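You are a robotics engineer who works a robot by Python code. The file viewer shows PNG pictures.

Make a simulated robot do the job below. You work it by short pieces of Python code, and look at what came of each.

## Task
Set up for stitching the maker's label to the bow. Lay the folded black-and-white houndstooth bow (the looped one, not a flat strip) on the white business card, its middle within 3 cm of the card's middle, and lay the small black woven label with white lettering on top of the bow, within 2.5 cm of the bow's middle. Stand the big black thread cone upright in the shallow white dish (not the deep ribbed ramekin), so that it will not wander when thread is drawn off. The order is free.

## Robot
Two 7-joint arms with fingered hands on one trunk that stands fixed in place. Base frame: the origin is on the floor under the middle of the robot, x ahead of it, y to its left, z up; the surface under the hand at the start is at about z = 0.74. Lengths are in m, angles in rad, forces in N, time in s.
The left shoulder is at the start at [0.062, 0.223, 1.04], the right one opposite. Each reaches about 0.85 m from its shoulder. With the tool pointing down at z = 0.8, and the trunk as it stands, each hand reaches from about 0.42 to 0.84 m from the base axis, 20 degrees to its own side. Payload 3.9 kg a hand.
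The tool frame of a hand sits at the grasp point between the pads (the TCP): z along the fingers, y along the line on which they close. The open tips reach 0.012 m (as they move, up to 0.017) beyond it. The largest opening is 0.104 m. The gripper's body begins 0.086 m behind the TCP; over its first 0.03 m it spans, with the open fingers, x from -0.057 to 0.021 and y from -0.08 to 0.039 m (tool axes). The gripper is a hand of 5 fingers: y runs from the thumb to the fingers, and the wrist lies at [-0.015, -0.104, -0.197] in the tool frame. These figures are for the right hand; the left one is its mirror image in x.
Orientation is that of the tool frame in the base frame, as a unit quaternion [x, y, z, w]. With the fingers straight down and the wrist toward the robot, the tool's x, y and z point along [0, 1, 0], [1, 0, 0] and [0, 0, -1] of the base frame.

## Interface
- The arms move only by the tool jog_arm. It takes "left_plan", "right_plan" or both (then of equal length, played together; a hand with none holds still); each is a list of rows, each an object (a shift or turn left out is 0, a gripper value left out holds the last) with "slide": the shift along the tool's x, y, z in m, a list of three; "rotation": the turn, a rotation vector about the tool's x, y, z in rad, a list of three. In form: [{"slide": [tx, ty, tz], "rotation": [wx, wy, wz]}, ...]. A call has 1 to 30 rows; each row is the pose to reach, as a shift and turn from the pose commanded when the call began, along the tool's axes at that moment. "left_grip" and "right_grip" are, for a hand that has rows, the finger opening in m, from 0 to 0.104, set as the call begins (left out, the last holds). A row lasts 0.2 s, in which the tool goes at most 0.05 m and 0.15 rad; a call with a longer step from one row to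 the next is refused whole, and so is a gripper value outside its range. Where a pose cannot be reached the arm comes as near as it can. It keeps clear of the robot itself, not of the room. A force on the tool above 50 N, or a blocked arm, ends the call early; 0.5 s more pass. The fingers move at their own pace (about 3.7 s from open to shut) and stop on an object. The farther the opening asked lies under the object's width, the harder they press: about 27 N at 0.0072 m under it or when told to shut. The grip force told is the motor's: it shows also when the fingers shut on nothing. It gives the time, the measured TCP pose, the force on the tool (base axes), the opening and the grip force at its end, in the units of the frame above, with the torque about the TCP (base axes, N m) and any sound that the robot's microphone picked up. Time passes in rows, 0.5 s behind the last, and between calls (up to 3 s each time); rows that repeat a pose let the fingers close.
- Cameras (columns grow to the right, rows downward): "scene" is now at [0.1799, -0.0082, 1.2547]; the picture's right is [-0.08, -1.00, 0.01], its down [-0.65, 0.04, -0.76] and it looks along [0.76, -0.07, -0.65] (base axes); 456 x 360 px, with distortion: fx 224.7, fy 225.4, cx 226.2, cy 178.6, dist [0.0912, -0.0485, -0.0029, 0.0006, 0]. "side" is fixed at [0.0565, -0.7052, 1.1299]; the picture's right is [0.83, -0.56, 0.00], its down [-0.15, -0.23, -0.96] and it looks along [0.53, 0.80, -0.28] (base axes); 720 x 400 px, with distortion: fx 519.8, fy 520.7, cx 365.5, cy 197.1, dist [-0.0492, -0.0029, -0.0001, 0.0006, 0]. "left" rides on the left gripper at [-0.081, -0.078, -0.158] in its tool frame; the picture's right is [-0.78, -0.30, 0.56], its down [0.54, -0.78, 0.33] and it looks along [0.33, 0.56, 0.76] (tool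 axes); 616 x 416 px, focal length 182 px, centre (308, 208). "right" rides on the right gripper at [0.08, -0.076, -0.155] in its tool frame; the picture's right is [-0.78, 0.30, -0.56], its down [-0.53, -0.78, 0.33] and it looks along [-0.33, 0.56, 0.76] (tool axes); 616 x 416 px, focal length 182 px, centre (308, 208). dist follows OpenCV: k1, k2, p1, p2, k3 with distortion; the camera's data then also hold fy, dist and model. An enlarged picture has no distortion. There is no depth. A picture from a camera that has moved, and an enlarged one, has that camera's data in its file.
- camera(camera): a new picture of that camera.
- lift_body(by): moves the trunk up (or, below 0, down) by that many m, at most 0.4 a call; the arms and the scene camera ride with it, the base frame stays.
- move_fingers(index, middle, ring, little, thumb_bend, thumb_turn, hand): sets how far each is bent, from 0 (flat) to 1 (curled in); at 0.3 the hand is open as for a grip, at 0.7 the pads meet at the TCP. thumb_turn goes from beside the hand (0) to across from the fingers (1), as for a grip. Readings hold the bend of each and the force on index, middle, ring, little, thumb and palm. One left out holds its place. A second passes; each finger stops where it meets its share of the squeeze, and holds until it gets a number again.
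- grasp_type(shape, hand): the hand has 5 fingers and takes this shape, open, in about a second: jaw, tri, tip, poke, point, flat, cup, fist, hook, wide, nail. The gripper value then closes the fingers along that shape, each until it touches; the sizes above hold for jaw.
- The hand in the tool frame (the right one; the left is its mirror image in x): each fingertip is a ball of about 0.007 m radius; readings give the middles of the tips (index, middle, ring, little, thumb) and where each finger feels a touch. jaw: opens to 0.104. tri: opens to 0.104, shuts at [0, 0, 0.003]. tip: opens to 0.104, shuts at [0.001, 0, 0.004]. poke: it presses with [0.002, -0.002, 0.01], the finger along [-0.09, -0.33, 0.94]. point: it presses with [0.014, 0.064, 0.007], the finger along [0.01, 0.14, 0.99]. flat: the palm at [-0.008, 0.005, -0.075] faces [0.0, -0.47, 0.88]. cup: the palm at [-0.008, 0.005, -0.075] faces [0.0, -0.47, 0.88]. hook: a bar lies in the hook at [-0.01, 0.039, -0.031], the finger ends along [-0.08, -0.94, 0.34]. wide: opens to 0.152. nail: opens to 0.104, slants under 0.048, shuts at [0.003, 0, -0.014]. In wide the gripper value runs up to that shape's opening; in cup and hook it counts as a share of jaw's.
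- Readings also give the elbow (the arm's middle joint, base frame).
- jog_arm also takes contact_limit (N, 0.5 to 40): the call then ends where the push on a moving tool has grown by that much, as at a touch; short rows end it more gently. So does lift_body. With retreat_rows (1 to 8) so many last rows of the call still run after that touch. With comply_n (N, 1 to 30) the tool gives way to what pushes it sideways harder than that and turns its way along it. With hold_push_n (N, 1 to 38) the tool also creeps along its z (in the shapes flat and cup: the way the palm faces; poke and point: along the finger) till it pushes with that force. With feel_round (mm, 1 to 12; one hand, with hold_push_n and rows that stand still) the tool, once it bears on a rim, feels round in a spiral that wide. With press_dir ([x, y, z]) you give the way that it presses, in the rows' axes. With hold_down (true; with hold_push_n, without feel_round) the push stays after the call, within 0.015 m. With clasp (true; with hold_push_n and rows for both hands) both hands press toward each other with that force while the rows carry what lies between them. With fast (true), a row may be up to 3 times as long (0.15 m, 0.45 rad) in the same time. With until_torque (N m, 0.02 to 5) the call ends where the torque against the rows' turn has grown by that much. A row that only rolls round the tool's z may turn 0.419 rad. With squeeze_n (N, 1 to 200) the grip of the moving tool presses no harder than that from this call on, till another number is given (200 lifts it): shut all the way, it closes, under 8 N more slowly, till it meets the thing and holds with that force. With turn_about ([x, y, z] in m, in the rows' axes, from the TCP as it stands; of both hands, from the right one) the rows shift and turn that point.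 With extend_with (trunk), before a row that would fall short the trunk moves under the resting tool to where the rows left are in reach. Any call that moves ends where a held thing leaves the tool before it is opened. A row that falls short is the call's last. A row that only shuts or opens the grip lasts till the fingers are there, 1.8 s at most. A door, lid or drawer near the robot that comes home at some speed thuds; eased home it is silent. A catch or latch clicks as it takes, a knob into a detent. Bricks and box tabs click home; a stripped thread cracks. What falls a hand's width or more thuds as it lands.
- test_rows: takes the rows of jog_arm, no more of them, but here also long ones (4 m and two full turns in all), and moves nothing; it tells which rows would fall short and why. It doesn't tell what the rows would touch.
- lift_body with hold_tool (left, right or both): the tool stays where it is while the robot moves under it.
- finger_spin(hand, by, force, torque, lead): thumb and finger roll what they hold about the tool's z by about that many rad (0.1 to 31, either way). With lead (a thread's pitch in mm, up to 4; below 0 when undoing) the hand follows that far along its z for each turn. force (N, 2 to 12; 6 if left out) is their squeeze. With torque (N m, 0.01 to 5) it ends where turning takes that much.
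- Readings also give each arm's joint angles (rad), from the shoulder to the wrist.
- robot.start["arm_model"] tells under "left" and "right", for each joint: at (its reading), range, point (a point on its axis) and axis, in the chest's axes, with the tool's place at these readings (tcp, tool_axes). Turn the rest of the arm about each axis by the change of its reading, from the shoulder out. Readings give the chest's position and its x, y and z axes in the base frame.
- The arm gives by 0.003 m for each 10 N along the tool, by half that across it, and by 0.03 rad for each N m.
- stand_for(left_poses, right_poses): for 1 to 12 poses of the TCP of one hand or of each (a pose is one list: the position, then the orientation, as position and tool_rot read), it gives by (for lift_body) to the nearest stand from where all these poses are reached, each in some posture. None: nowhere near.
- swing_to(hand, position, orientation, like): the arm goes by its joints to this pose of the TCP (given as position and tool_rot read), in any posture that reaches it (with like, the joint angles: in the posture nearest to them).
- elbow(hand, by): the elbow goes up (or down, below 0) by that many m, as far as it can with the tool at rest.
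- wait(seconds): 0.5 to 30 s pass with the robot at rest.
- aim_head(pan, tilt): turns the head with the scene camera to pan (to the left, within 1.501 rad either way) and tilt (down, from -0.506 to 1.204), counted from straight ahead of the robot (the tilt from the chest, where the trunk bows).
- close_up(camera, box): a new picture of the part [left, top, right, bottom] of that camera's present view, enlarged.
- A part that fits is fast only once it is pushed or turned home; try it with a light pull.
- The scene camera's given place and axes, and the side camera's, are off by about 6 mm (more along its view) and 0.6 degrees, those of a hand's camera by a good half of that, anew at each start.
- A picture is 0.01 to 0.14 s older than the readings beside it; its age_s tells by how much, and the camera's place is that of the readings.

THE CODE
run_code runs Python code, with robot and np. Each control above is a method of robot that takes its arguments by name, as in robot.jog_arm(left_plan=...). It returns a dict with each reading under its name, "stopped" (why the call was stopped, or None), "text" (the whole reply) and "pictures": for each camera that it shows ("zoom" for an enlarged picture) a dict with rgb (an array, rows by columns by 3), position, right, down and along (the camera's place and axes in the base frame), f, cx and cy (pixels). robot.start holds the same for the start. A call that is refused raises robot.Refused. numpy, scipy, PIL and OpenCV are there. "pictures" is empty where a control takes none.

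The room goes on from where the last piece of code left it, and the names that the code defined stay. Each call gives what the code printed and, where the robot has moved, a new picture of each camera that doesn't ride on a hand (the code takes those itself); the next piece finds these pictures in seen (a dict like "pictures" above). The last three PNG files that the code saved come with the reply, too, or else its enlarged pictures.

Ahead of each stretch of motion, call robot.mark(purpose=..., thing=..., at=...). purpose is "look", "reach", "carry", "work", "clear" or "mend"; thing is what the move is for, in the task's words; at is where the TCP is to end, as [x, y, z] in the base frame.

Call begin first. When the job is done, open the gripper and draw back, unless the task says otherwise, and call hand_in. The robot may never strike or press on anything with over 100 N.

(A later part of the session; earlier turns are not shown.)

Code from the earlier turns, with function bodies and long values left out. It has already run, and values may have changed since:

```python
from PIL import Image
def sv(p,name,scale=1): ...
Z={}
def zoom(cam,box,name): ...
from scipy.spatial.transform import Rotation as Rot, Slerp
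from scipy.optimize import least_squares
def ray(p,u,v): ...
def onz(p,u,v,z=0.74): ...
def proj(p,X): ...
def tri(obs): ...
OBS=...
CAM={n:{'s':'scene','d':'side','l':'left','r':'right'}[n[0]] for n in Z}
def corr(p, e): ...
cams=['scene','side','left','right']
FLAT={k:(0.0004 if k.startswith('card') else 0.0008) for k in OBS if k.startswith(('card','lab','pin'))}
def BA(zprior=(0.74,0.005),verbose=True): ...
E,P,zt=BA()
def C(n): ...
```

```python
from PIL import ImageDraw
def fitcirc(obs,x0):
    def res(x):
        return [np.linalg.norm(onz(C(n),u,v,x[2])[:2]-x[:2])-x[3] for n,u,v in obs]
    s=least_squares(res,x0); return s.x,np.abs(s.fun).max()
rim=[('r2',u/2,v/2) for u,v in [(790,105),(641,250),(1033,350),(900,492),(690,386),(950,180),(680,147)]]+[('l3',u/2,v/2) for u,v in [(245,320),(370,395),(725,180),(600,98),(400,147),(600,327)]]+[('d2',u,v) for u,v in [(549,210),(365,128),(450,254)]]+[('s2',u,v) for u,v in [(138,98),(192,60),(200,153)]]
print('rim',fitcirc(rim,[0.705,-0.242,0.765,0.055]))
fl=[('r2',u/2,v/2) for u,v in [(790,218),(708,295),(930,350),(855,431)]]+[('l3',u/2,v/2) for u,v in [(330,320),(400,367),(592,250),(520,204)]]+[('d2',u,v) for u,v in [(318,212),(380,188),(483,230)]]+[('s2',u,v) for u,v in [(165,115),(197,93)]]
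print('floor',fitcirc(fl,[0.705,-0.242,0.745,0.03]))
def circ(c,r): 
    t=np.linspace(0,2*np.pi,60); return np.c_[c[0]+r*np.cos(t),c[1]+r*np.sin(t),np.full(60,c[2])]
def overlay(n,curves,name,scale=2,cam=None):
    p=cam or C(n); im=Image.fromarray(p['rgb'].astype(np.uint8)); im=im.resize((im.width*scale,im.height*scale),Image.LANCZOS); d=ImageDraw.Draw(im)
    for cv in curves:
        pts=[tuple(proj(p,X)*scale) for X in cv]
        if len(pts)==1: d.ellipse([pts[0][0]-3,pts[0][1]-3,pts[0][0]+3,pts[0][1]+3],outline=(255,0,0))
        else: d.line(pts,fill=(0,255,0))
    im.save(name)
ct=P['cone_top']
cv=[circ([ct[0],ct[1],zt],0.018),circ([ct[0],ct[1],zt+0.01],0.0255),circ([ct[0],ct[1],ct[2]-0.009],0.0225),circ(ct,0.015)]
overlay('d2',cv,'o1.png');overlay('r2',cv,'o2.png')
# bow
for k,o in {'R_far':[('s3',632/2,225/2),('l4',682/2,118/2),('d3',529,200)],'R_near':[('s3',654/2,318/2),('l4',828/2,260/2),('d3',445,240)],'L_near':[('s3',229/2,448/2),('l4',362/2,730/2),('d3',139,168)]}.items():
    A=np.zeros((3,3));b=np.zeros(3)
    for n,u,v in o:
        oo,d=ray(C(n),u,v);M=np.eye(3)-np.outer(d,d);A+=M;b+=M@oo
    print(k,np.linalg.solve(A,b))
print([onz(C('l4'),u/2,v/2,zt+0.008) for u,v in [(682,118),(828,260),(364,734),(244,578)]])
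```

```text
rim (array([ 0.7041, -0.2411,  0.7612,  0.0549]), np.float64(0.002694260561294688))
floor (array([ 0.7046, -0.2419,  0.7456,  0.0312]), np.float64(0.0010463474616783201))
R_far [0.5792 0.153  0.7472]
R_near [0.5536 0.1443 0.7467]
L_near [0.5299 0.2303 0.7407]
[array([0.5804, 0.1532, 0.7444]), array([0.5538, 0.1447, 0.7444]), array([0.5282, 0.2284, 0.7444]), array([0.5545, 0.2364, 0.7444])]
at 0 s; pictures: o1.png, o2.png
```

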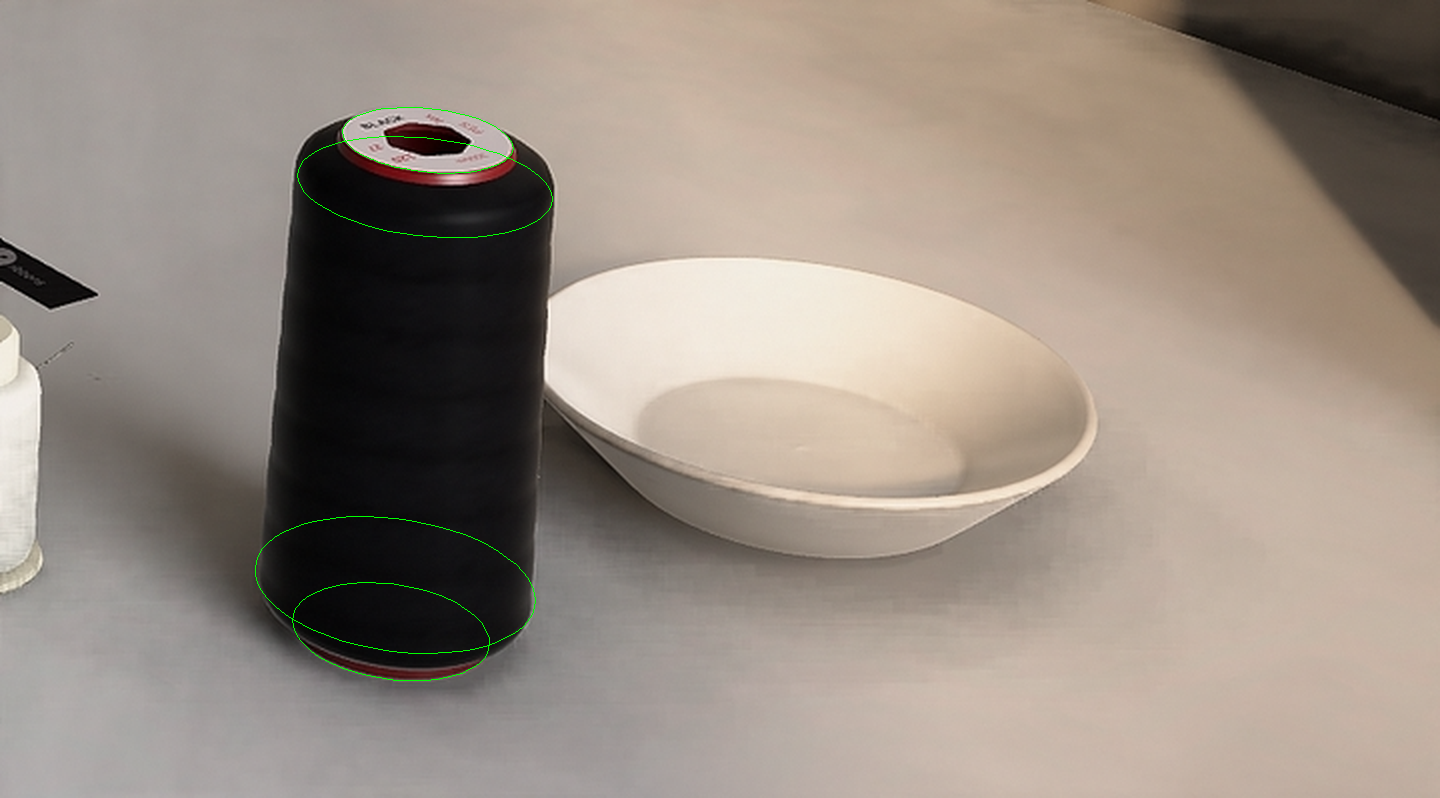

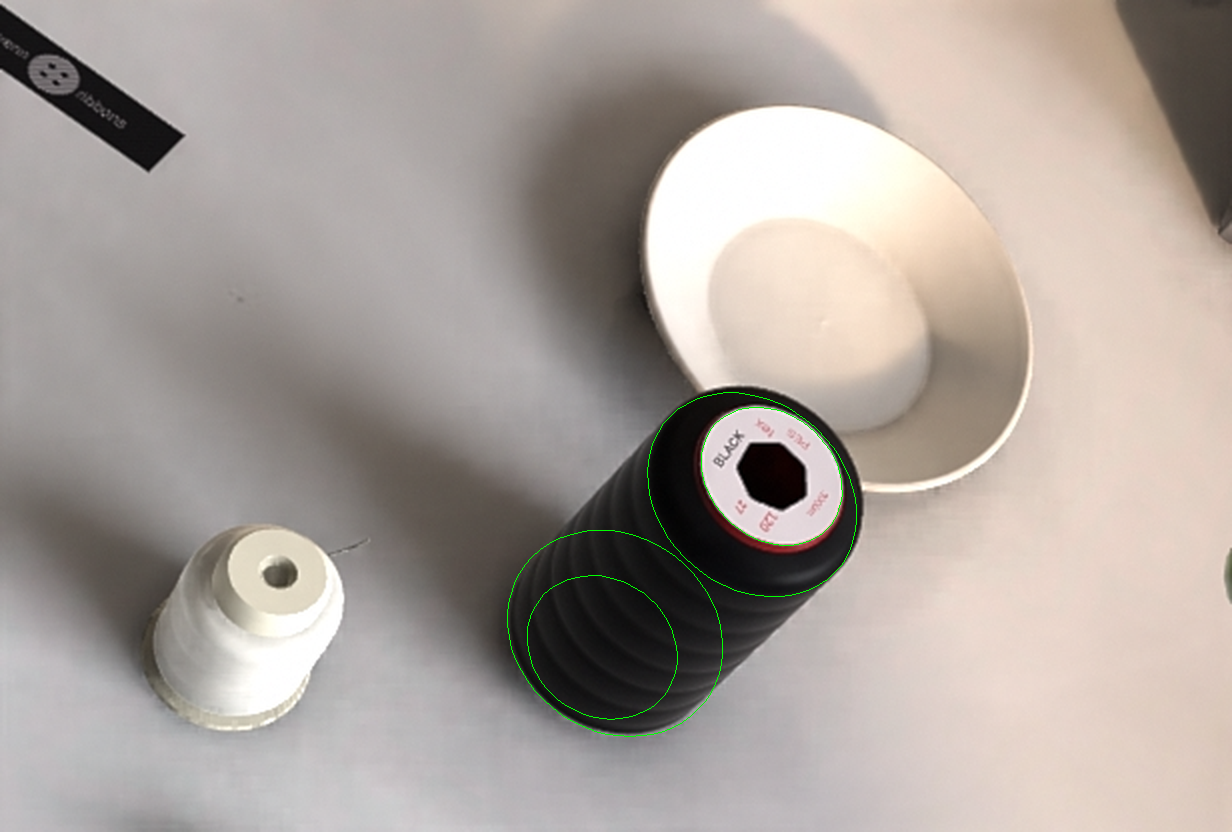

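```python
from scipy.interpolate import CubicSpline, PchipInterpolator
R0=Rot.from_matrix(np.array([[0,1,0],[1,0,0],[0,0,-1]]).T)
def Ryaw(deg): return Rot.from_euler('z',deg,degrees=True)*R0
last=robot.start
CMD={h:(np.array(last[h+'_position']),Rot.from_quat(last[h+'_tool_rot'])) for h in('left','right')}
def meas(h): return np.array(last[h+'_position']),Rot.from_quat(last[h+'_tool_rot'])
def rows_for(h,poses):
    p0,r0=CMD[h]
    return [{'slide':[float(a) for a in r0.inv().apply(np.array(p)-p0)],'rotation':[float(a) for a in (r0.inv()*r).as_rotvec()]} for p,r in poses]
def bez(ctrl,n=400):
    ctrl=np.array(ctrl,float);t=np.linspace(0,1,n)[:,None,None];c=np.repeat(ctrl[None],n,0)
    while c.shape[1]>1: c=c[:,:-1]*(1-t)+c[:,1:]*t
    return c[:,0]
def path(h,ctrl,r1=None,step=0.035,rstep=0.1,nmin=2):
    p0,r0=CMD[h]; r1=r0 if r1 is None else r1
    pts=bez([p0]+list(ctrl)); s=np.r_[0,np.cumsum(np.linalg.norm(np.diff(pts,axis=0),axis=1))]
    rv=(r0.inv()*r1).as_rotvec()
    n=int(max(nmin,np.ceil(1.5*s[-1]/step),np.ceil(1.5*np.linalg.norm(rv)/rstep)))
    out=[]
    for i in range(1,n+1):
        t=i/n;e=3*t*t-2*t**3
        out.append((np.array([np.interp(e*s[-1],s,pts[:,k]) for k in range(3)]),r0*Rot.from_rotvec(rv*e)))
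    return out
def show(h,r=None):
    r=r or last
    print('t',r['time_s'],'stopped',r['stopped'])
    for l in r['text'].split('\n'):
        if not l.startswith(('left' if h=='right' else 'right','chest axes','head pan','trunk travel','time_s')): print('  ',l)
def go(h,poses,grip=None,**kw):
    global last
    a={h+'_plan':rows_for(h,poses)}
    if grip is not None: a[h+'_grip']=grip
    last=robot.jog_arm(**a,**kw)
    if last['stopped'] or 'hold_push_n' in kw: CMD[h]=(meas(h)[0],poses[-1][1])
    else: CMD[h]=poses[-1]
    show(h); return last
bowc=np.array([0.5542,0.1912]); cardc=np.mean([P[k] for k in P if k.startswith('card')],0); labc=np.mean([P[k] for k in P if k.startswith('lab')],0)
print(cardc,labc)
print(robot.test_rows(left_plan=rows_for('left',[([*bowc,0.79],Ryaw(17)),([*bowc,0.735],Ryaw(17)),([*bowc,0.79],Ryaw(17)),([*cardc[:2],0.735],Ryaw(-2)),([*labc[:2],0.79],Ryaw(-3)),([*labc[:2],0.728],Ryaw(-3))]))['text'])
for yaw in (0,15,30):
    print(yaw,robot.test_rows(right_plan=rows_for('right',[([0.595,-0.236,0.88],Ryaw(yaw)),([0.595,-0.236,0.80],Ryaw(yaw)),([0.705,-0.242,0.86],Ryaw(yaw)),([0.705,-0.242,0.81],Ryaw(yaw))]))['text'])
```

```text
[0.5475 0.0342 0.7369] [ 0.644  -0.0713  0.7372]
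every row is in reach
left fingertips at the last pose, as now bent (base frame): [[0.701, -0.08, 0.727], [0.703, -0.063, 0.726], [0.704, -0.046, 0.73], [0.702, -0.031, 0.749], [0.584, -0.068, 0.728]]
0 every row is in reach
right fingertips at the last pose, as now bent (base frame): [[0.763, -0.235, 0.809], [0.764, -0.252, 0.808], [0.764, -0.269, 0.812], [0.762, -0.284, 0.831], [0.646, -0.241, 0.809]]
15 every row is in reach
right fingertips at the last pose, as now bent (base frame): [[0.759, -0.22, 0.809], [0.765, -0.237, 0.808], [0.769, -0.253, 0.812], [0.771, -0.268, 0.831], [0.648, -0.257, 0.809]]
30 every row is in reach
right fingertips at the last pose, as now bent (base frame): [[0.752, -0.207, 0.809], [0.761, -0.221, 0.808], [0.77, -0.236, 0.812], [0.776, -0.25, 0.831], [0.654, -0.271, 0.809]]
at 0 s; pictures: scene, side
```

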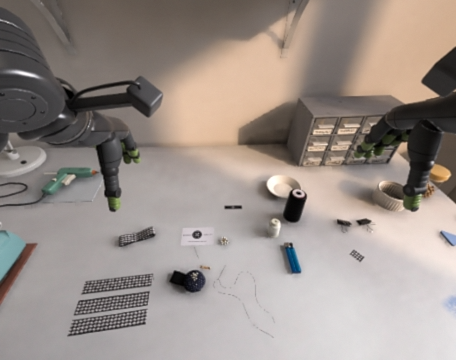

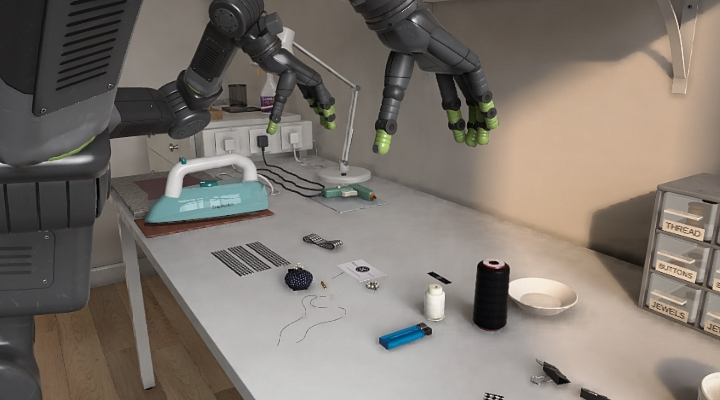

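```python
Rb=Ryaw(17.1)
tb=np.array([*bowc,0])+Rb.apply([0.003,0,0]); 
robot.mark(purpose='reach',thing='houndstooth bow',at=[float(tb[0]),float(tb[1]),0.735])
last=robot.grasp_type(shape='nail',hand='left'); show('left')
go('left',path('left',[[tb[0],tb[1],0.90],[tb[0],tb[1],0.772]],Rb,step=0.03),grip=0.040)
```

```text
t 0.9 stopped None
   left_position: [0.487, 0.1403, 0.9945]
   left_tool_rot: [0.707, 0.707, 0.0, -0.001]
   left_force: [-0.5, -0.7, 0.4]
   left_wrist_torque: [0.01, 0.03, -0.03]
   left_finger_gap: 0.103
   left_finger_force: 0.1
   left_shape: nail
   left_bend: [0.31, 0.9, 0.92, 0.92, 0.3, 0.97]
   left_finger forces: [0.0, 0.0, 0.0, 0.0, 0.0, 0.0]
   left_fingertips: [[-0.001, 0.0581, 0.0028], [0.0089, -0.0046, -0.0432], [0.0249, -0.0084, -0.0499], [0.0357, -0.0093, -0.055], [0.0, -0.0593, 0.0016]]
   left_joint angles: [1.607, 0.599, -0.838, 2.056, 1.063, -2.012, 1.098]
   left_elbow: [0.3395, 0.3961, 1.013]
   chest position: [0.0235, 0.0001, 1.046]
t 4.7 stopped None
   left_position: [0.5515, 0.1947, 0.7737]
   left_tool_rot: [0.596, 0.803, 0.0, -0.002]
   left_force: [0.0, -0.8, -0.3]
   left_wrist_torque: [-0.02, 0.02, -0.04]
   left_finger_gap: 0.0415
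   left_finger_force: 0.1
   left_shape: nail
   left_bend: [0.64, 0.93, 0.95, 0.96, 0.43, 1.0]
   left_finger forces: [0.0, 0.0, 0.0, 0.1, 0.0, 0.0]
   left_fingertips: [[-0.0026, 0.0278, -0.0135], [0.009, -0.0042, -0.0473], [0.0244, -0.0076, -0.055], [0.0361, -0.0076, -0.0625], [-0.0015, -0.0284, -0.0141]]
   left_joint angles: [1.306, 0.759, -1.22, 1.923, 0.649, -1.569, 1.337]
   left_elbow: [0.2906, 0.4335, 0.9348]
   left joints allow a turn about the tool's z of: [3.84, -1.92]
   chest position: [0.0237, 0.0003, 1.0456]
at 5 s; pictures: scene, side
```

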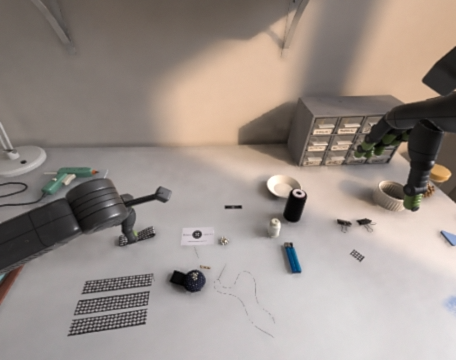

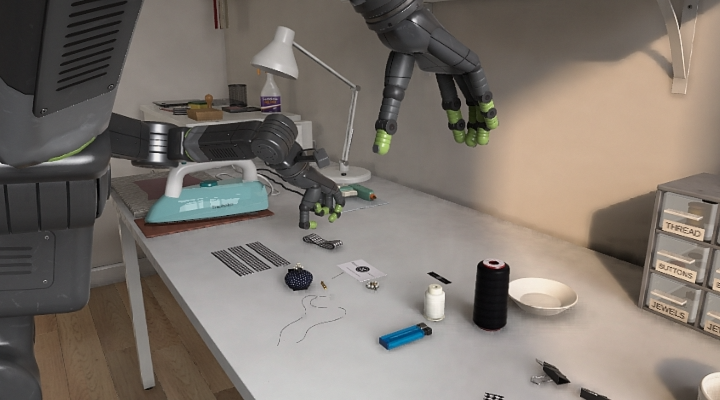

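```python
TOOL={}
def zoom_at(cam,X,half,name,scale=2):
    # enlarge round a 3D point
    p=robot.camera(camera=cam)['pictures'][cam]; u,v=proj(p,X); H,W=p['rgb'].shape[:2]
    hw=half;hh=half*H/W
    box=[int(max(0,u-hw)),int(max(0,v-hh)),int(min(W,u+hw)),int(min(H,v+hh))]
    q=robot.close_up(camera=cam,box=box)['pictures']['zoom'];Z[name]=q;CAM[name]=cam;TOOL[name]=last
    sv(q,name+'.png',scale);return q
def tips(h,r=None):
    r=r or last
    return np.array(r[h+'_position'])+Rot.from_quat(r[h+'_tool_rot']).apply(np.array(r[h+'_fingertips']))
print(CMD['left'][0],tips('left'))
zoom_at('left',[*bowc,0.76],75,'l5')
zoom_at('side',[*bowc,0.77],50,'d5')
zoom_at('left',cardc,110,'l6')
T=tips('left')
overlay('l5',[[T[0]],[T[4]],[P['bow_midN']],[P['bow_midF']]],'l5.png')
overlay('d5',[[T[0]],[T[4]],[P['bow_midN']],[P['bow_midF']]],'d5.png')
overlay('l6',[[P[k]] for k in P if k.startswith(('card','pin','lab'))],'l6.png')
```

```text
[0.5533 0.1941 0.772 ] [[0.5789 0.2002 0.7871]
 [0.545  0.202  0.821 ]
 [0.5373 0.2157 0.8288]
 [0.534  0.2269 0.8363]
 [0.5248 0.185  0.7879]]
at 5 s; pictures: l5.png, d5.png, l6.png
```

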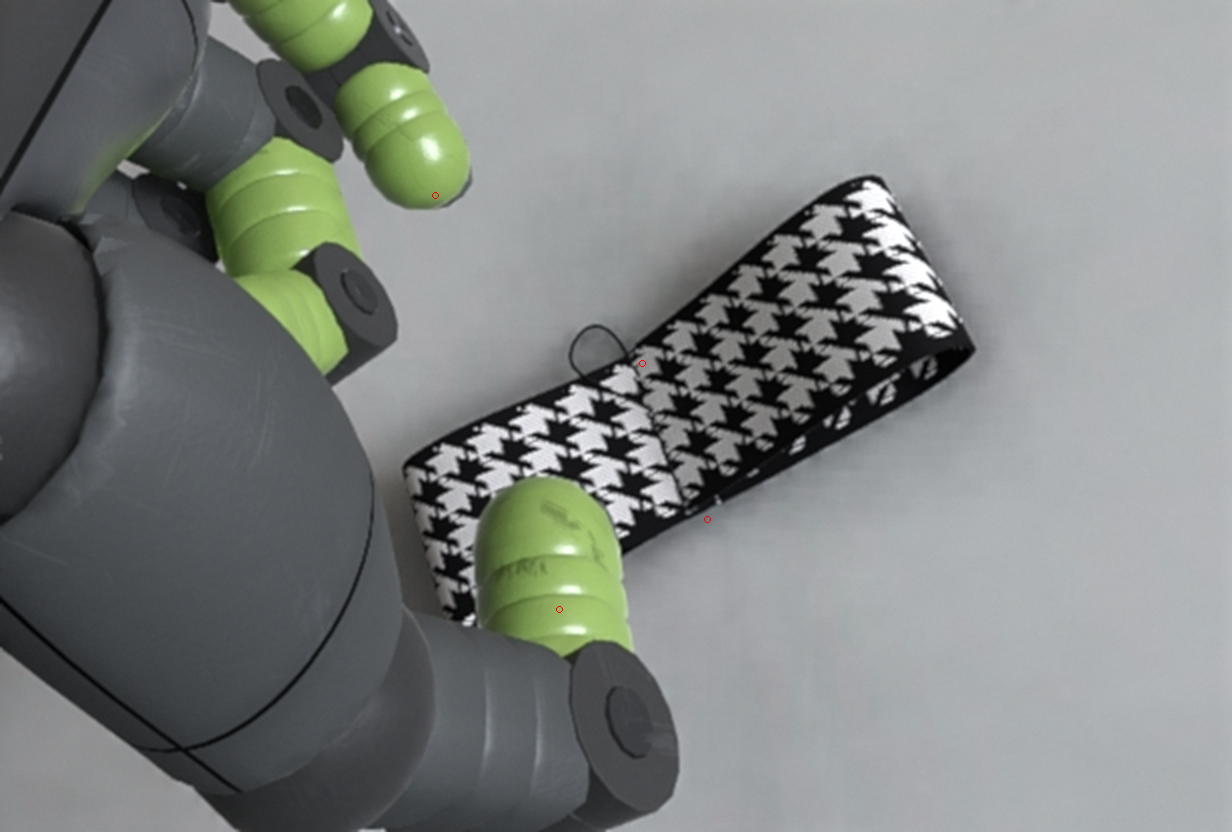

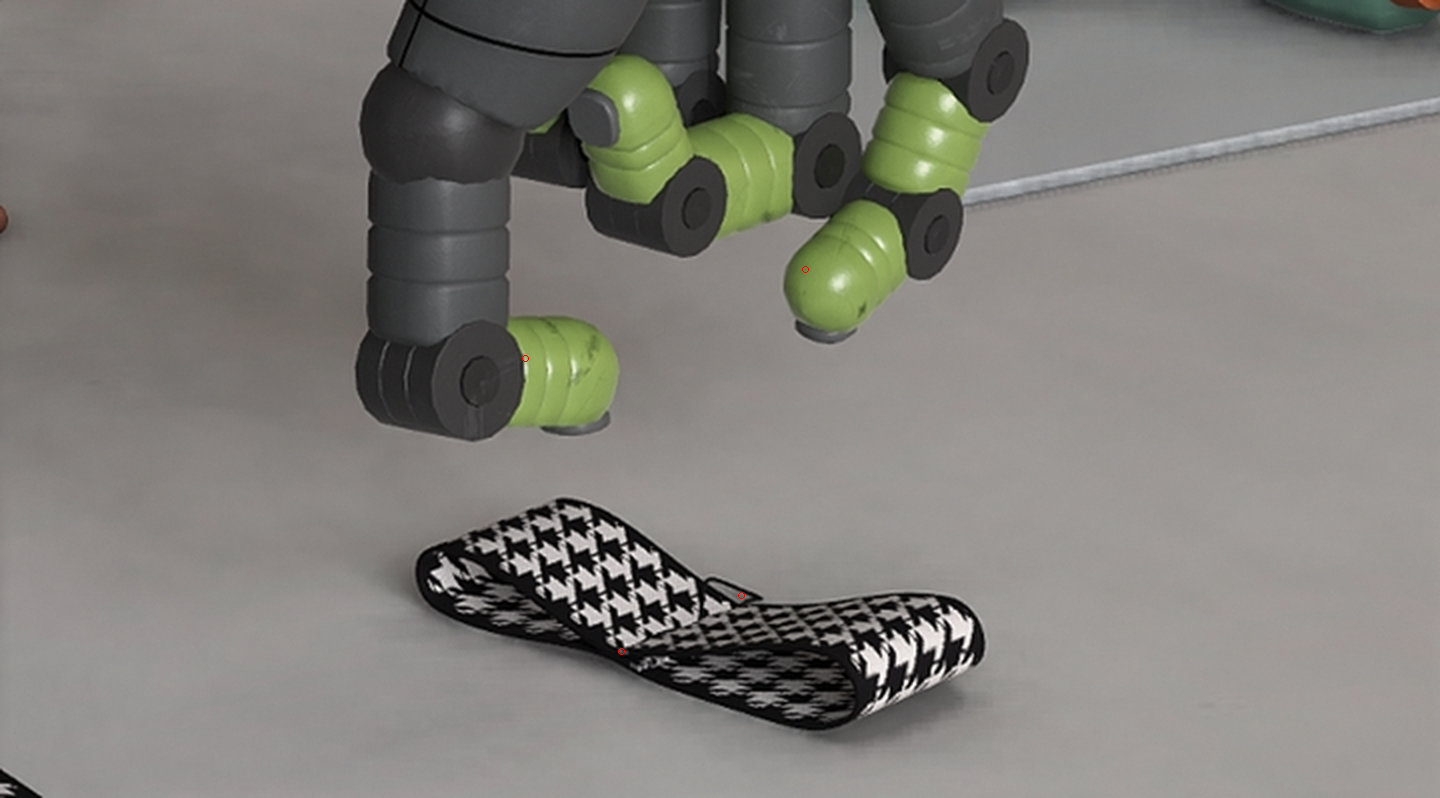

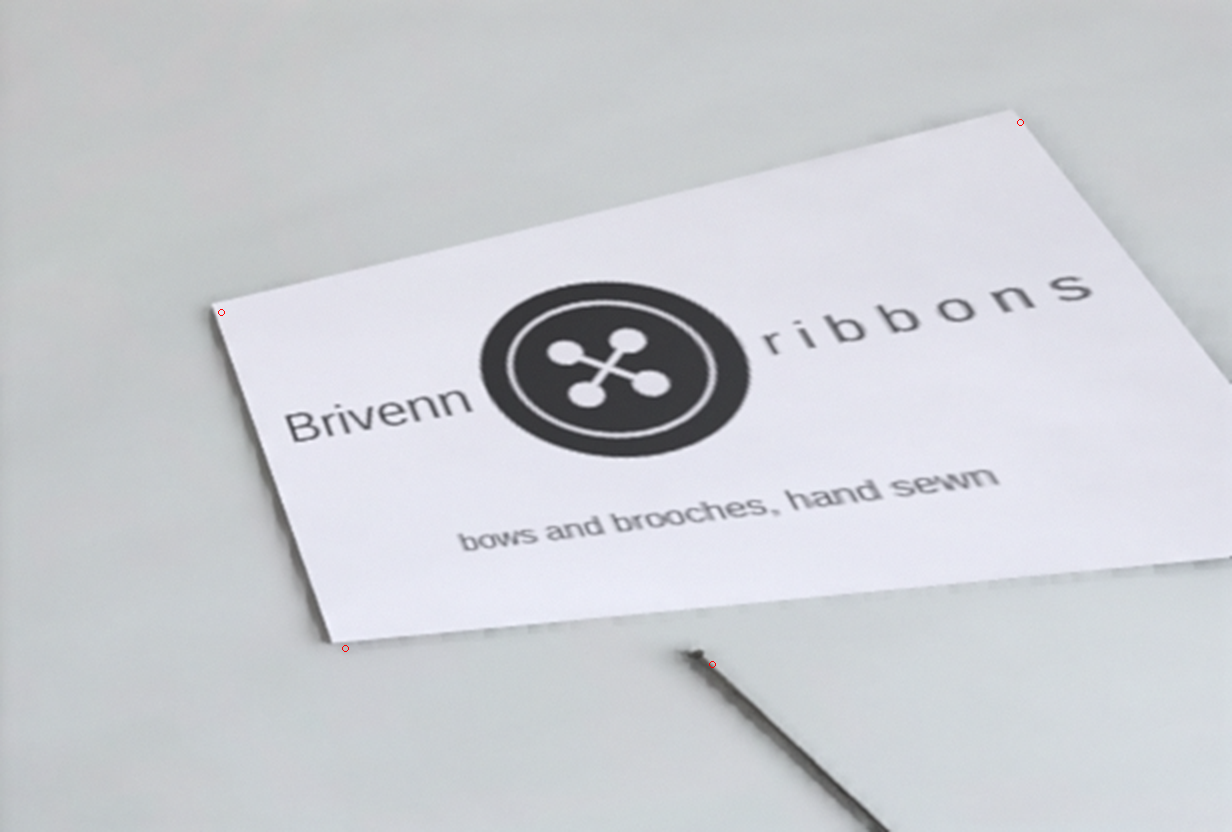

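```python
r=robot.camera(camera='left'); print(r.keys()); print(r['text'])
print(Z['l5']['position'],Z['l6']['position'],r['pictures']['left']['position'])
print(meas('left')[0]+meas('left')[1].apply([-0.081,-0.078,-0.158]))
```

```text
dict_keys(['stopped', 'text', 'taken', 'pictures'])
taken
[0.5037 0.0952 0.9326] [0.5037 0.0952 0.9326] [0.5037 0.0952 0.9326]
[0.5008 0.0942 0.9316]
at 5 s; pictures: none, as the robot has not moved
```

```python
def camR(p):
    Rm=np.array([p['right'],p['down'],p['along']]).T; return Rot.from_matrix(Rm)
MOUNT={}
for h in('left','right'):
    p=robot.start['pictures'][h];tp=np.array(robot.start[h+'_position']);tr=Rot.from_quat(robot.start[h+'_tool_rot'])
    MOUNT[h]=(tr.inv().apply(p['position']-tp),tr.inv()*camR(p)); print(MOUNT[h][0])
def tool_from_cam(h,p):
    tr=camR(p)*MOUNT[h][1].inv(); return p['position']-tr.apply(MOUNT[h][0]),tr
tp,tr=tool_from_cam('left',Z['l5']);print(tp,tr.as_quat(),CMD['left'][0],CMD['left'][1].as_quat())
OBS['card_FL'].append(('l6',211/2,304/2));OBS['card_FR'].append(('l6',1013/2,109/2));OBS['card_NL'].append(('l6',332/2,643/2));OBS['pinhead'].append(('l6',695/2,655/2))
OBS['bow_midN']+=[('l5',688/2,512/2),('d5',625/2,652/2)];OBS['bow_midF'].append(('l5',630/2,352/2))
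E,P,zt=BA()
print([onz(C('l5'),u/2,v/2,zt+0.009) for u,v in [(880,177),(975,348),(403,468)]])
print([onz(C('l4'),u/2,v/2,zt+0.008) for u,v in [(682,118),(828,260),(364,734),(244,578)]])
def tric(o):
    A=np.zeros((3,3));b=np.zeros(3);rs=[]
    for n,u,v in o:
        oo,d=ray(C(n),u,v);M=np.eye(3)-np.outer(d,d);A+=M;b+=M@oo;rs.append((oo,M))
    X=np.linalg.solve(A,b);return X,np.array([np.linalg.norm(M@(X-o)) for o,M in rs])
for nm,o in {'idx':[('l5',418/2,158/2),('d5',831/2,285/2)],'thumb':[('l5',548/2,548/2),('d5',568/2,372/2)]}.items():
    X,r_=tric(o);print(nm,X,r_,tr.inv().apply(X-tp))
```

```text
[-0.0798 -0.0778 -0.1589]
[ 0.0808 -0.075  -0.1532]
[0.5546 0.1947 0.7739] [ 0.5955  0.8034  0.0006 -0.002 ] [0.5533 0.1941 0.772 ] [ 0.5941  0.8044 -0.     -0.    ]
cost 19.315840362938253 zt 0.740110630199683 0.00220420515255811
scene [ 0.003  -0.0011 -0.0025 -0.0043  0.0016  0.0042]
side [ 0.0071  0.0011 -0.0012  0.0011  0.0014  0.0138]
left [ 0.0001 -0.0072  0.0006  0.0007  0.0041 -0.0016]
right [-0.0002  0.0007  0.0012  0.0005 -0.0016 -0.0129]
card_FL [0.5749 0.079  0.7409] [0.0023 0.0015 0.0023]
card_FR [ 0.5721 -0.0065  0.7408] [0.0022 0.0016 0.0022]
card_NR [ 0.5172 -0.0046  0.7406] [0.0022 0.0016 0.0022]
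card_NL [0.5198 0.0806 0.7406] [0.0022 0.0015 0.0022]
lab_FL [ 0.6503 -0.0411  0.7409] [0.0023 0.0017 0.0022]
lab_FR [ 0.6476 -0.0947  0.7409] [0.0023 0.0017 0.0022]
lab_NR [ 0.6342 -0.094   0.7408] [0.0023 0.0017 0.0022]
lab_NL [ 0.6367 -0.0404  0.7409] [0.0023 0.0017 0.0022]
pinhead [0.513  0.0456 0.7406] [0.0022 0.0015 0.0022]
pintip [0.4821 0.0343 0.7406] [0.0022 0.0016 0.0022]
cone_top [ 0.5935 -0.2319  0.8381] [0.0023 0.0019 0.0022]
spool_top [ 0.5443 -0.1659  0.7885] [0.0022 0.0017 0.0022]
dish_c [ 0.703  -0.2374  0.7486] [0.0027 0.0021 0.0024]
bow_midN [0.5399 0.1921 0.7431] [0.0023 0.0015 0.0024]
bow_midF [0.5647 0.1997 0.7426] [0.0023 0.0016 0.0026]
[array([0.5782, 0.1549, 0.7491]), array([0.5522, 0.1467, 0.7491]), array([0.5531, 0.2381, 0.7491])]
[array([0.5787, 0.1554, 0.7481]), array([0.5522, 0.1469, 0.7481]), array([0.5267, 0.2301, 0.7481]), array([0.5529, 0.2382, 0.7481])]
idx [0.5828 0.2047 0.7871] [0.0002 0.0002] [ 0.0014  0.0299 -0.0132]
thumb [0.5291 0.1865 0.7889] [0.0003 0.0003] [-0.0004 -0.0267 -0.015 ]
at 5 s; pictures: none, as the robot has not moved
```

```python
p0=CMD['left'][0]; tg=p0+np.array([-0.0034,-0.0022,0]); tg[2]=0.7385
go('left',path('left',[[tg[0],tg[1],0.76],tg],step=0.014))
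go('left',[CMD['left']]*4,hold_push_n=3)
zoom_at('left',[*bowc,0.745],60,'l7')
zoom_at('side',[*bowc,0.755],45,'d7')
print(tool_from_cam('left',Z['l7'])[0])
```

```text
t 5.9 stopped None
   left_position: [0.5484, 0.1946, 0.7402]
   left_tool_rot: [0.596, 0.803, 0.0, -0.002]
   left_force: [-0.3, 0.9, -0.1]
   left_wrist_torque: [-0.03, -0.02, 0.01]
   left_finger_gap: 0.0415
   left_finger_force: 0.1
   left_shape: nail
   left_bend: [0.64, 0.93, 0.95, 0.96, 0.43, 1.0]
   left_finger forces: [0.0, 0.1, 0.1, 0.0, 0.1, 0.0]
   left_fingertips: [[-0.0026, 0.0278, -0.0135], [0.009, -0.0042, -0.0473], [0.0244, -0.0076, -0.055], [0.0361, -0.0076, -0.0625], [-0.0015, -0.0284, -0.0141]]
   left_joint angles: [1.243, 0.756, -1.246, 1.908, 0.583, -1.518, 1.361]
   left_elbow: [0.283, 0.4341, 0.9218]
   left joints allow a turn about the tool's z of: [3.84, -1.92]
   chest position: [0.0236, 0.0003, 1.0456]
t 7.0 stopped None
   left_position: [0.5482, 0.1932, 0.7356]
   left_tool_rot: [0.596, 0.803, 0.0, -0.002]
   left_force: [0.7, 0.3, -0.3]
   left_mean force: [-0.09, -0.04, 0.12]
   left_wrist_torque: [0.01, -0.02, -0.03]
   left_finger_gap: 0.0415
   left_finger_force: 0.0
   left_shape: nail
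   left_bend: [0.64, 0.93, 0.95, 0.96, 0.43, 1.0]
   left_finger forces: [0.0, 0.0, 0.1, 0.0, 0.1, 0.0]
   left_fingertips: [[-0.0026, 0.0278, -0.0135], [0.009, -0.0042, -0.0473], [0.0244, -0.0076, -0.055], [0.0361, -0.0076, -0.0625], [-0.0015, -0.0284, -0.0141]]
   left_joint angles: [1.234, 0.754, -1.25, 1.904, 0.572, -1.511, 1.365]
   left_elbow: [0.2841, 0.4313, 0.9209]
   left joints allow a turn about the tool's z of: [3.84, -1.92]
   chest position: [0.0236, 0.0003, 1.0456]
[0.5504 0.1944 0.7356]
at 7 s; pictures: scene, side, l7.png, d7.png
```

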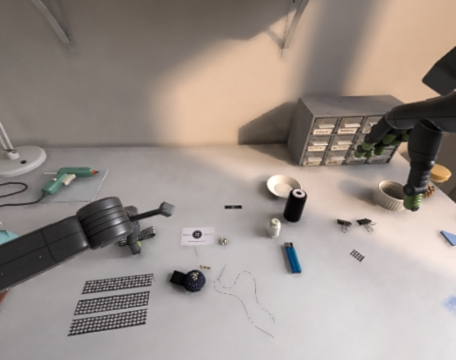

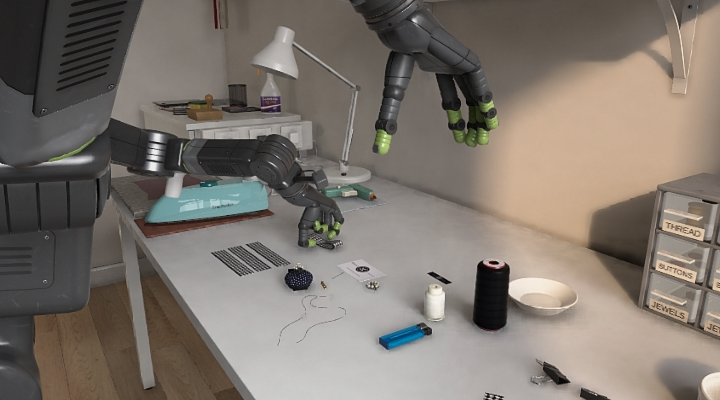

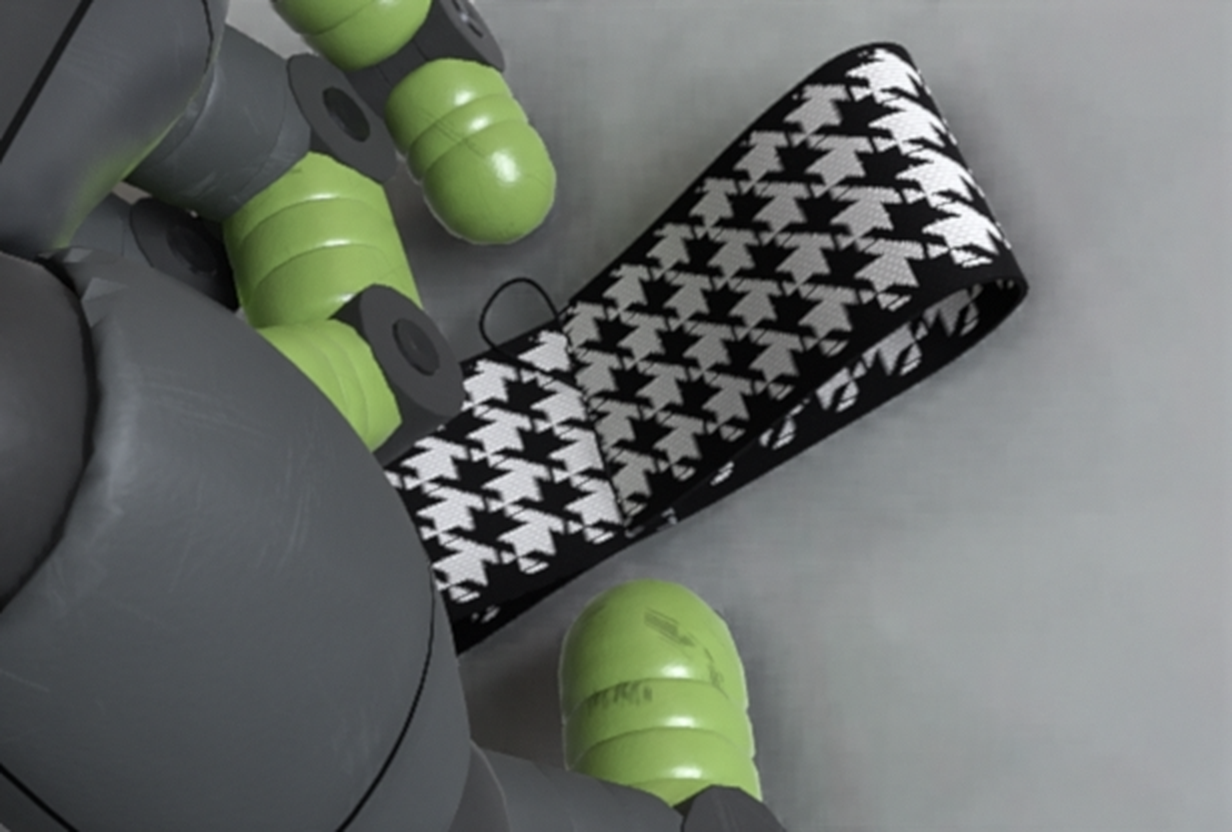

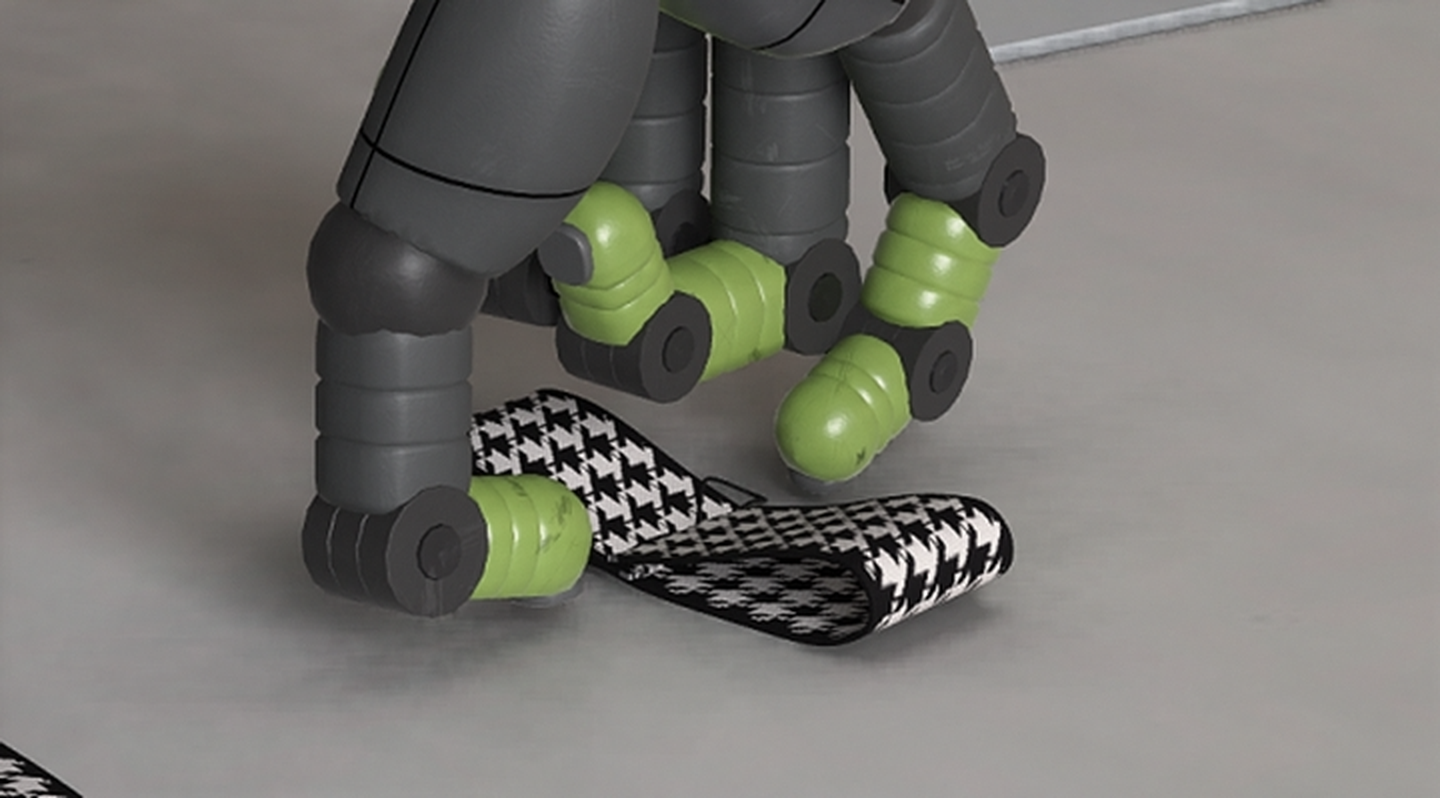

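```python
go('left',[CMD['left']]*5,hold_push_n=3)
if last['left_force'][2]>1.5 or last['left_mean force'][2]>1.2:
    go('left',[CMD['left']]*6,grip=0.0,squeeze_n=5,hold_push_n=3)
zoom_at('left',[*bowc,0.745],60,'l8')
zoom_at('side',[*bowc,0.755],45,'d8')
print(tool_from_cam('left',Z['l8'])[0])
```

```text
t 8.5 stopped None
   left_position: [0.5505, 0.1925, 0.7322]
   left_tool_rot: [0.596, 0.803, 0.001, 0.001]
   left_force: [0.7, -1.2, 5.1]
   left_mean force: [0.15, -0.13, 2.22]
   left_wrist_torque: [0.0, -0.13, 0.01]
   left_finger_gap: 0.0404
   left_finger_force: 0.0
   left_shape: nail
   left_bend: [0.65, 0.93, 0.95, 0.96, 0.43, 1.0]
   left_finger forces: [4.8, 0.0, 0.0, 0.0, 0.1, 0.0]
   left_fingertips: [[-0.0005, 0.0267, -0.0143], [0.009, -0.0042, -0.0473], [0.0244, -0.0076, -0.055], [0.0361, -0.0076, -0.0625], [-0.0013, -0.0283, -0.0142]]
   left_touch: [[-0.0054, 0.0232, -0.0077], -, -, -, -]
   left_joint angles: [1.227, 0.754, -1.25, 1.899, 0.564, -1.501, 1.367]
   left_elbow: [0.2848, 0.4356, 0.921]
   left joints allow a turn about the tool's z of: [3.84, -1.92]
   chest position: [0.0232, -0.0, 1.0457]
t 11.9 stopped None
   left_position: [0.5496, 0.1935, 0.7332]
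   left_tool_rot: [0.595, 0.803, 0.0, -0.002]
   left_force: [0.3, 0.2, 2.7]
   left_mean force: [0.6, 0.39, 3.02]
   left_wrist_torque: [-0.04, 0.0, 0.0]
   left_finger_gap: 0.0
   left_finger_force: 5.0
   left_shape: nail
   left_bend: [0.76, 0.99, 1.0, 1.0, 0.5, 1.0]
   left_finger forces: [2.8, 0.0, 0.1, 0.0, 0.0, 0.0]
   left_fingertips: [[-0.0035, 0.0055, -0.0137], [0.0086, -0.0029, -0.0555], [0.0251, -0.006, -0.0636], [0.0374, -0.006, -0.069], [-0.0028, -0.0106, -0.016]]
   left_touch: [[-0.0062, 0.0077, -0.0065], -, -, -, -]
   left_joint angles: [1.227, 0.752, -1.248, 1.899, 0.567, -1.506, 1.365]
   left_elbow: [0.2848, 0.4356, 0.921]
   left joints allow a turn about the tool's z of: [3.84, -1.92]
   chest position: [0.0233, 0.0003, 1.0456]
[0.5496 0.1923 0.7335]
at 12 s; pictures: scene, side, l8.png, d8.png
```

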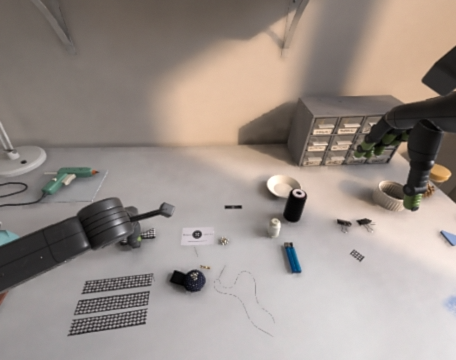

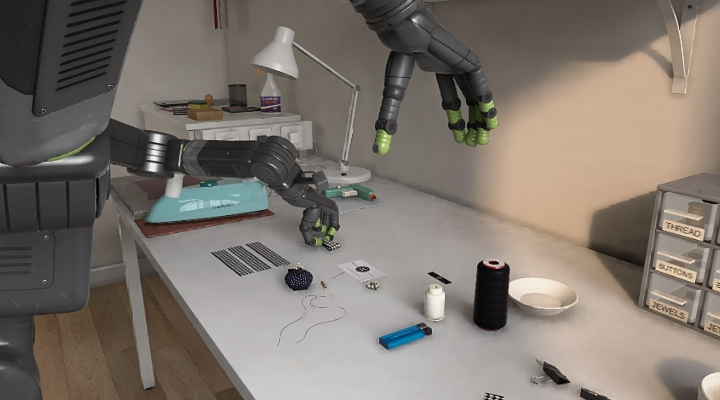

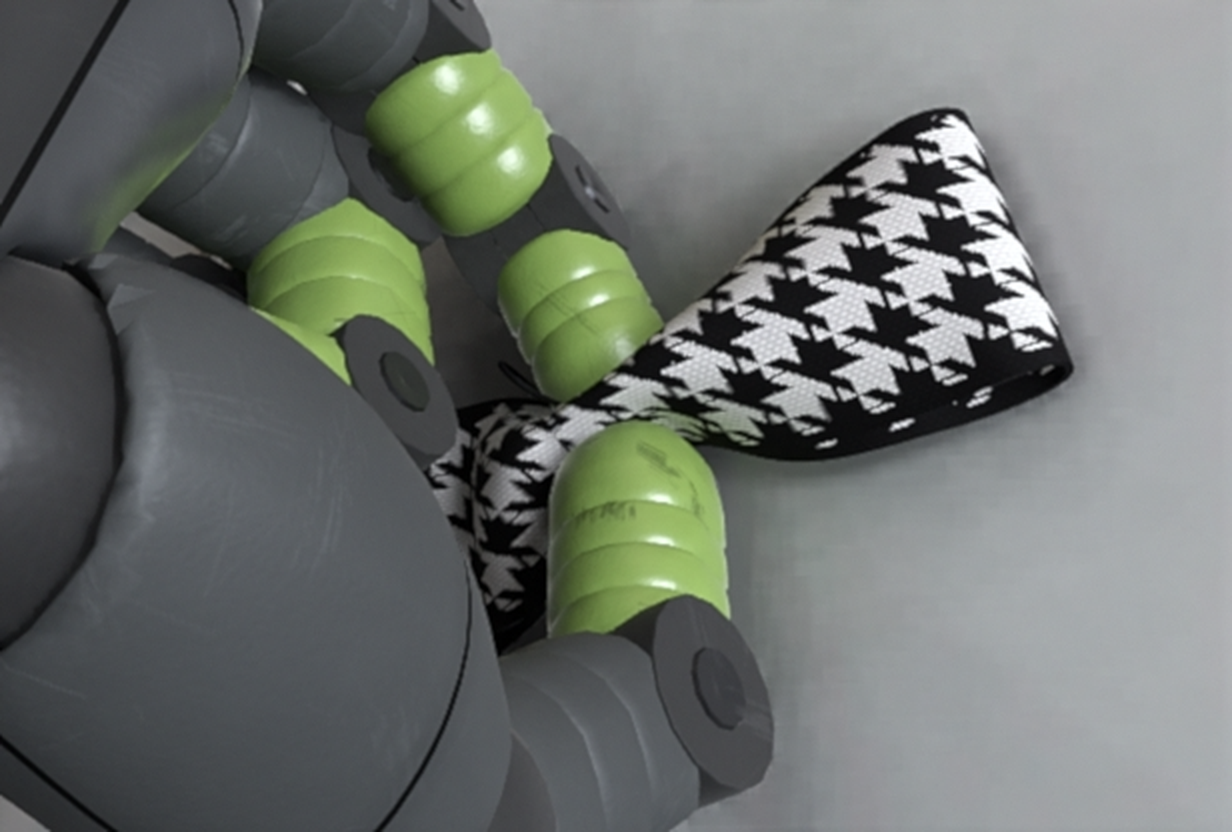

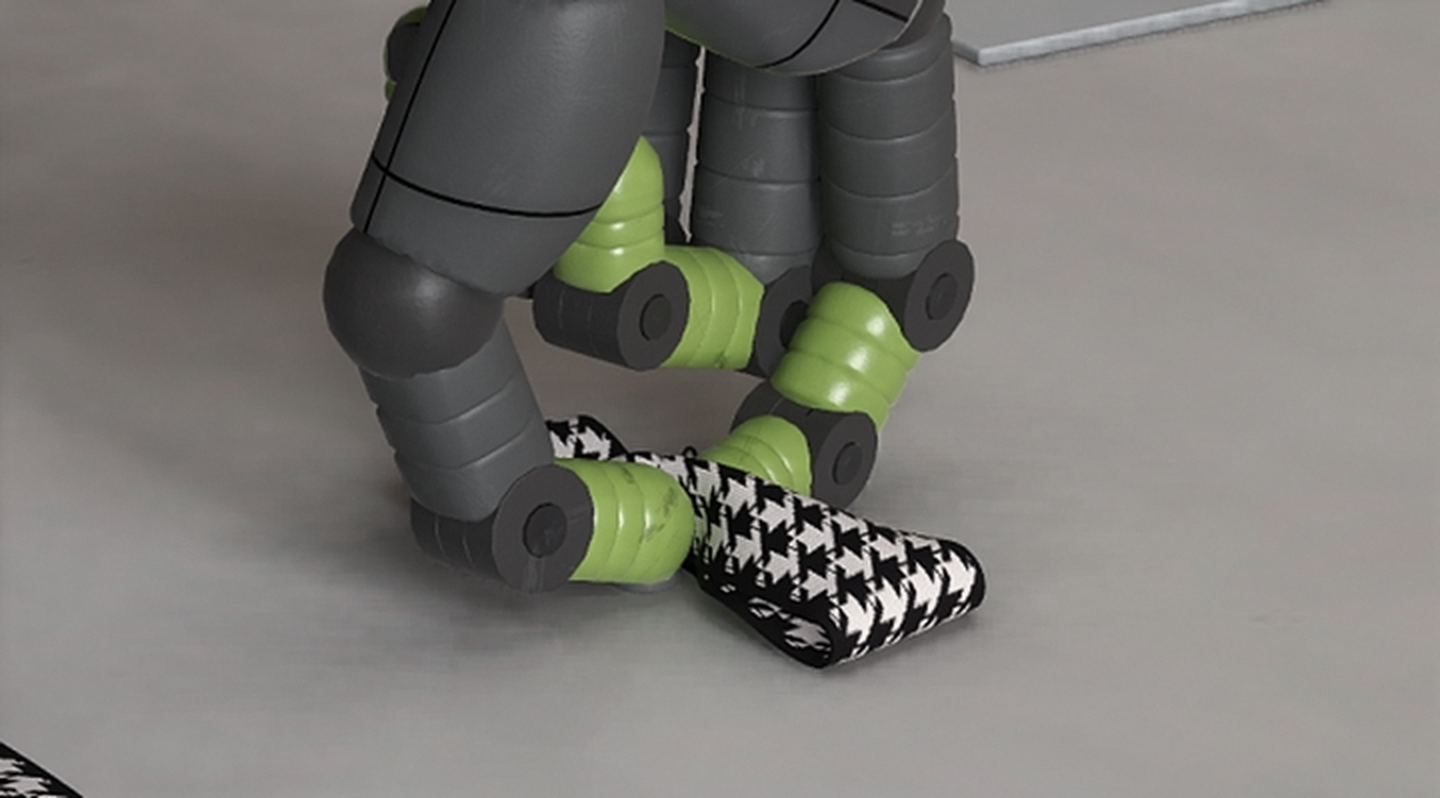

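```python
cardc=np.mean([P[k] for k in P if k.startswith('card')],0); labc=np.mean([P[k] for k in P if k.startswith('lab')],0)
print(cardc,labc)
robot.mark(purpose='carry',thing='houndstooth bow',at=[float(cardc[0]),float(cardc[1]),0.737])
p0=CMD['left'][0].copy()
go('left',[(p0+[0,0,dz],Rb) for dz in (0.004,0.011,0.019,0.027,0.035,0.042,0.046)])
zoom_at('left',[*bowc,0.78],70,'l9')
zoom_at('side',[*bowc,0.775],50,'d9');
```

```text
[0.546  0.0371 0.7407] [ 0.6422 -0.0675  0.7409]
t 13.7 stopped None
   left_position: [0.5489, 0.1933, 0.7787]
   left_tool_rot: [0.595, 0.803, -0.001, -0.003]
   left_force: [0.0, 0.7, -0.1]
   left_wrist_torque: [0.06, -0.02, -0.02]
   left_finger_gap: 0.0
   left_finger_force: 5.2
   left_shape: nail
   left_bend: [0.76, 0.99, 1.0, 1.0, 0.5, 1.0]
   left_finger forces: [0.0, 0.0, 0.0, 0.0, 0.0, 0.0]
   left_fingertips: [[-0.0036, 0.0049, -0.0124], [0.0086, -0.0029, -0.0555], [0.0243, -0.0048, -0.0642], [0.0374, -0.006, -0.069], [-0.0028, -0.0106, -0.016]]
   left_joint angles: [1.293, 0.757, -1.19, 1.943, 0.646, -1.597, 1.33]
   left_elbow: [0.2913, 0.4369, 0.9347]
   left joints allow a turn about the tool's z of: [3.84, -1.92]
   chest position: [0.0236, 0.0003, 1.0456]
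at 14 s; pictures: scene, side, l9.png, d9.png
```

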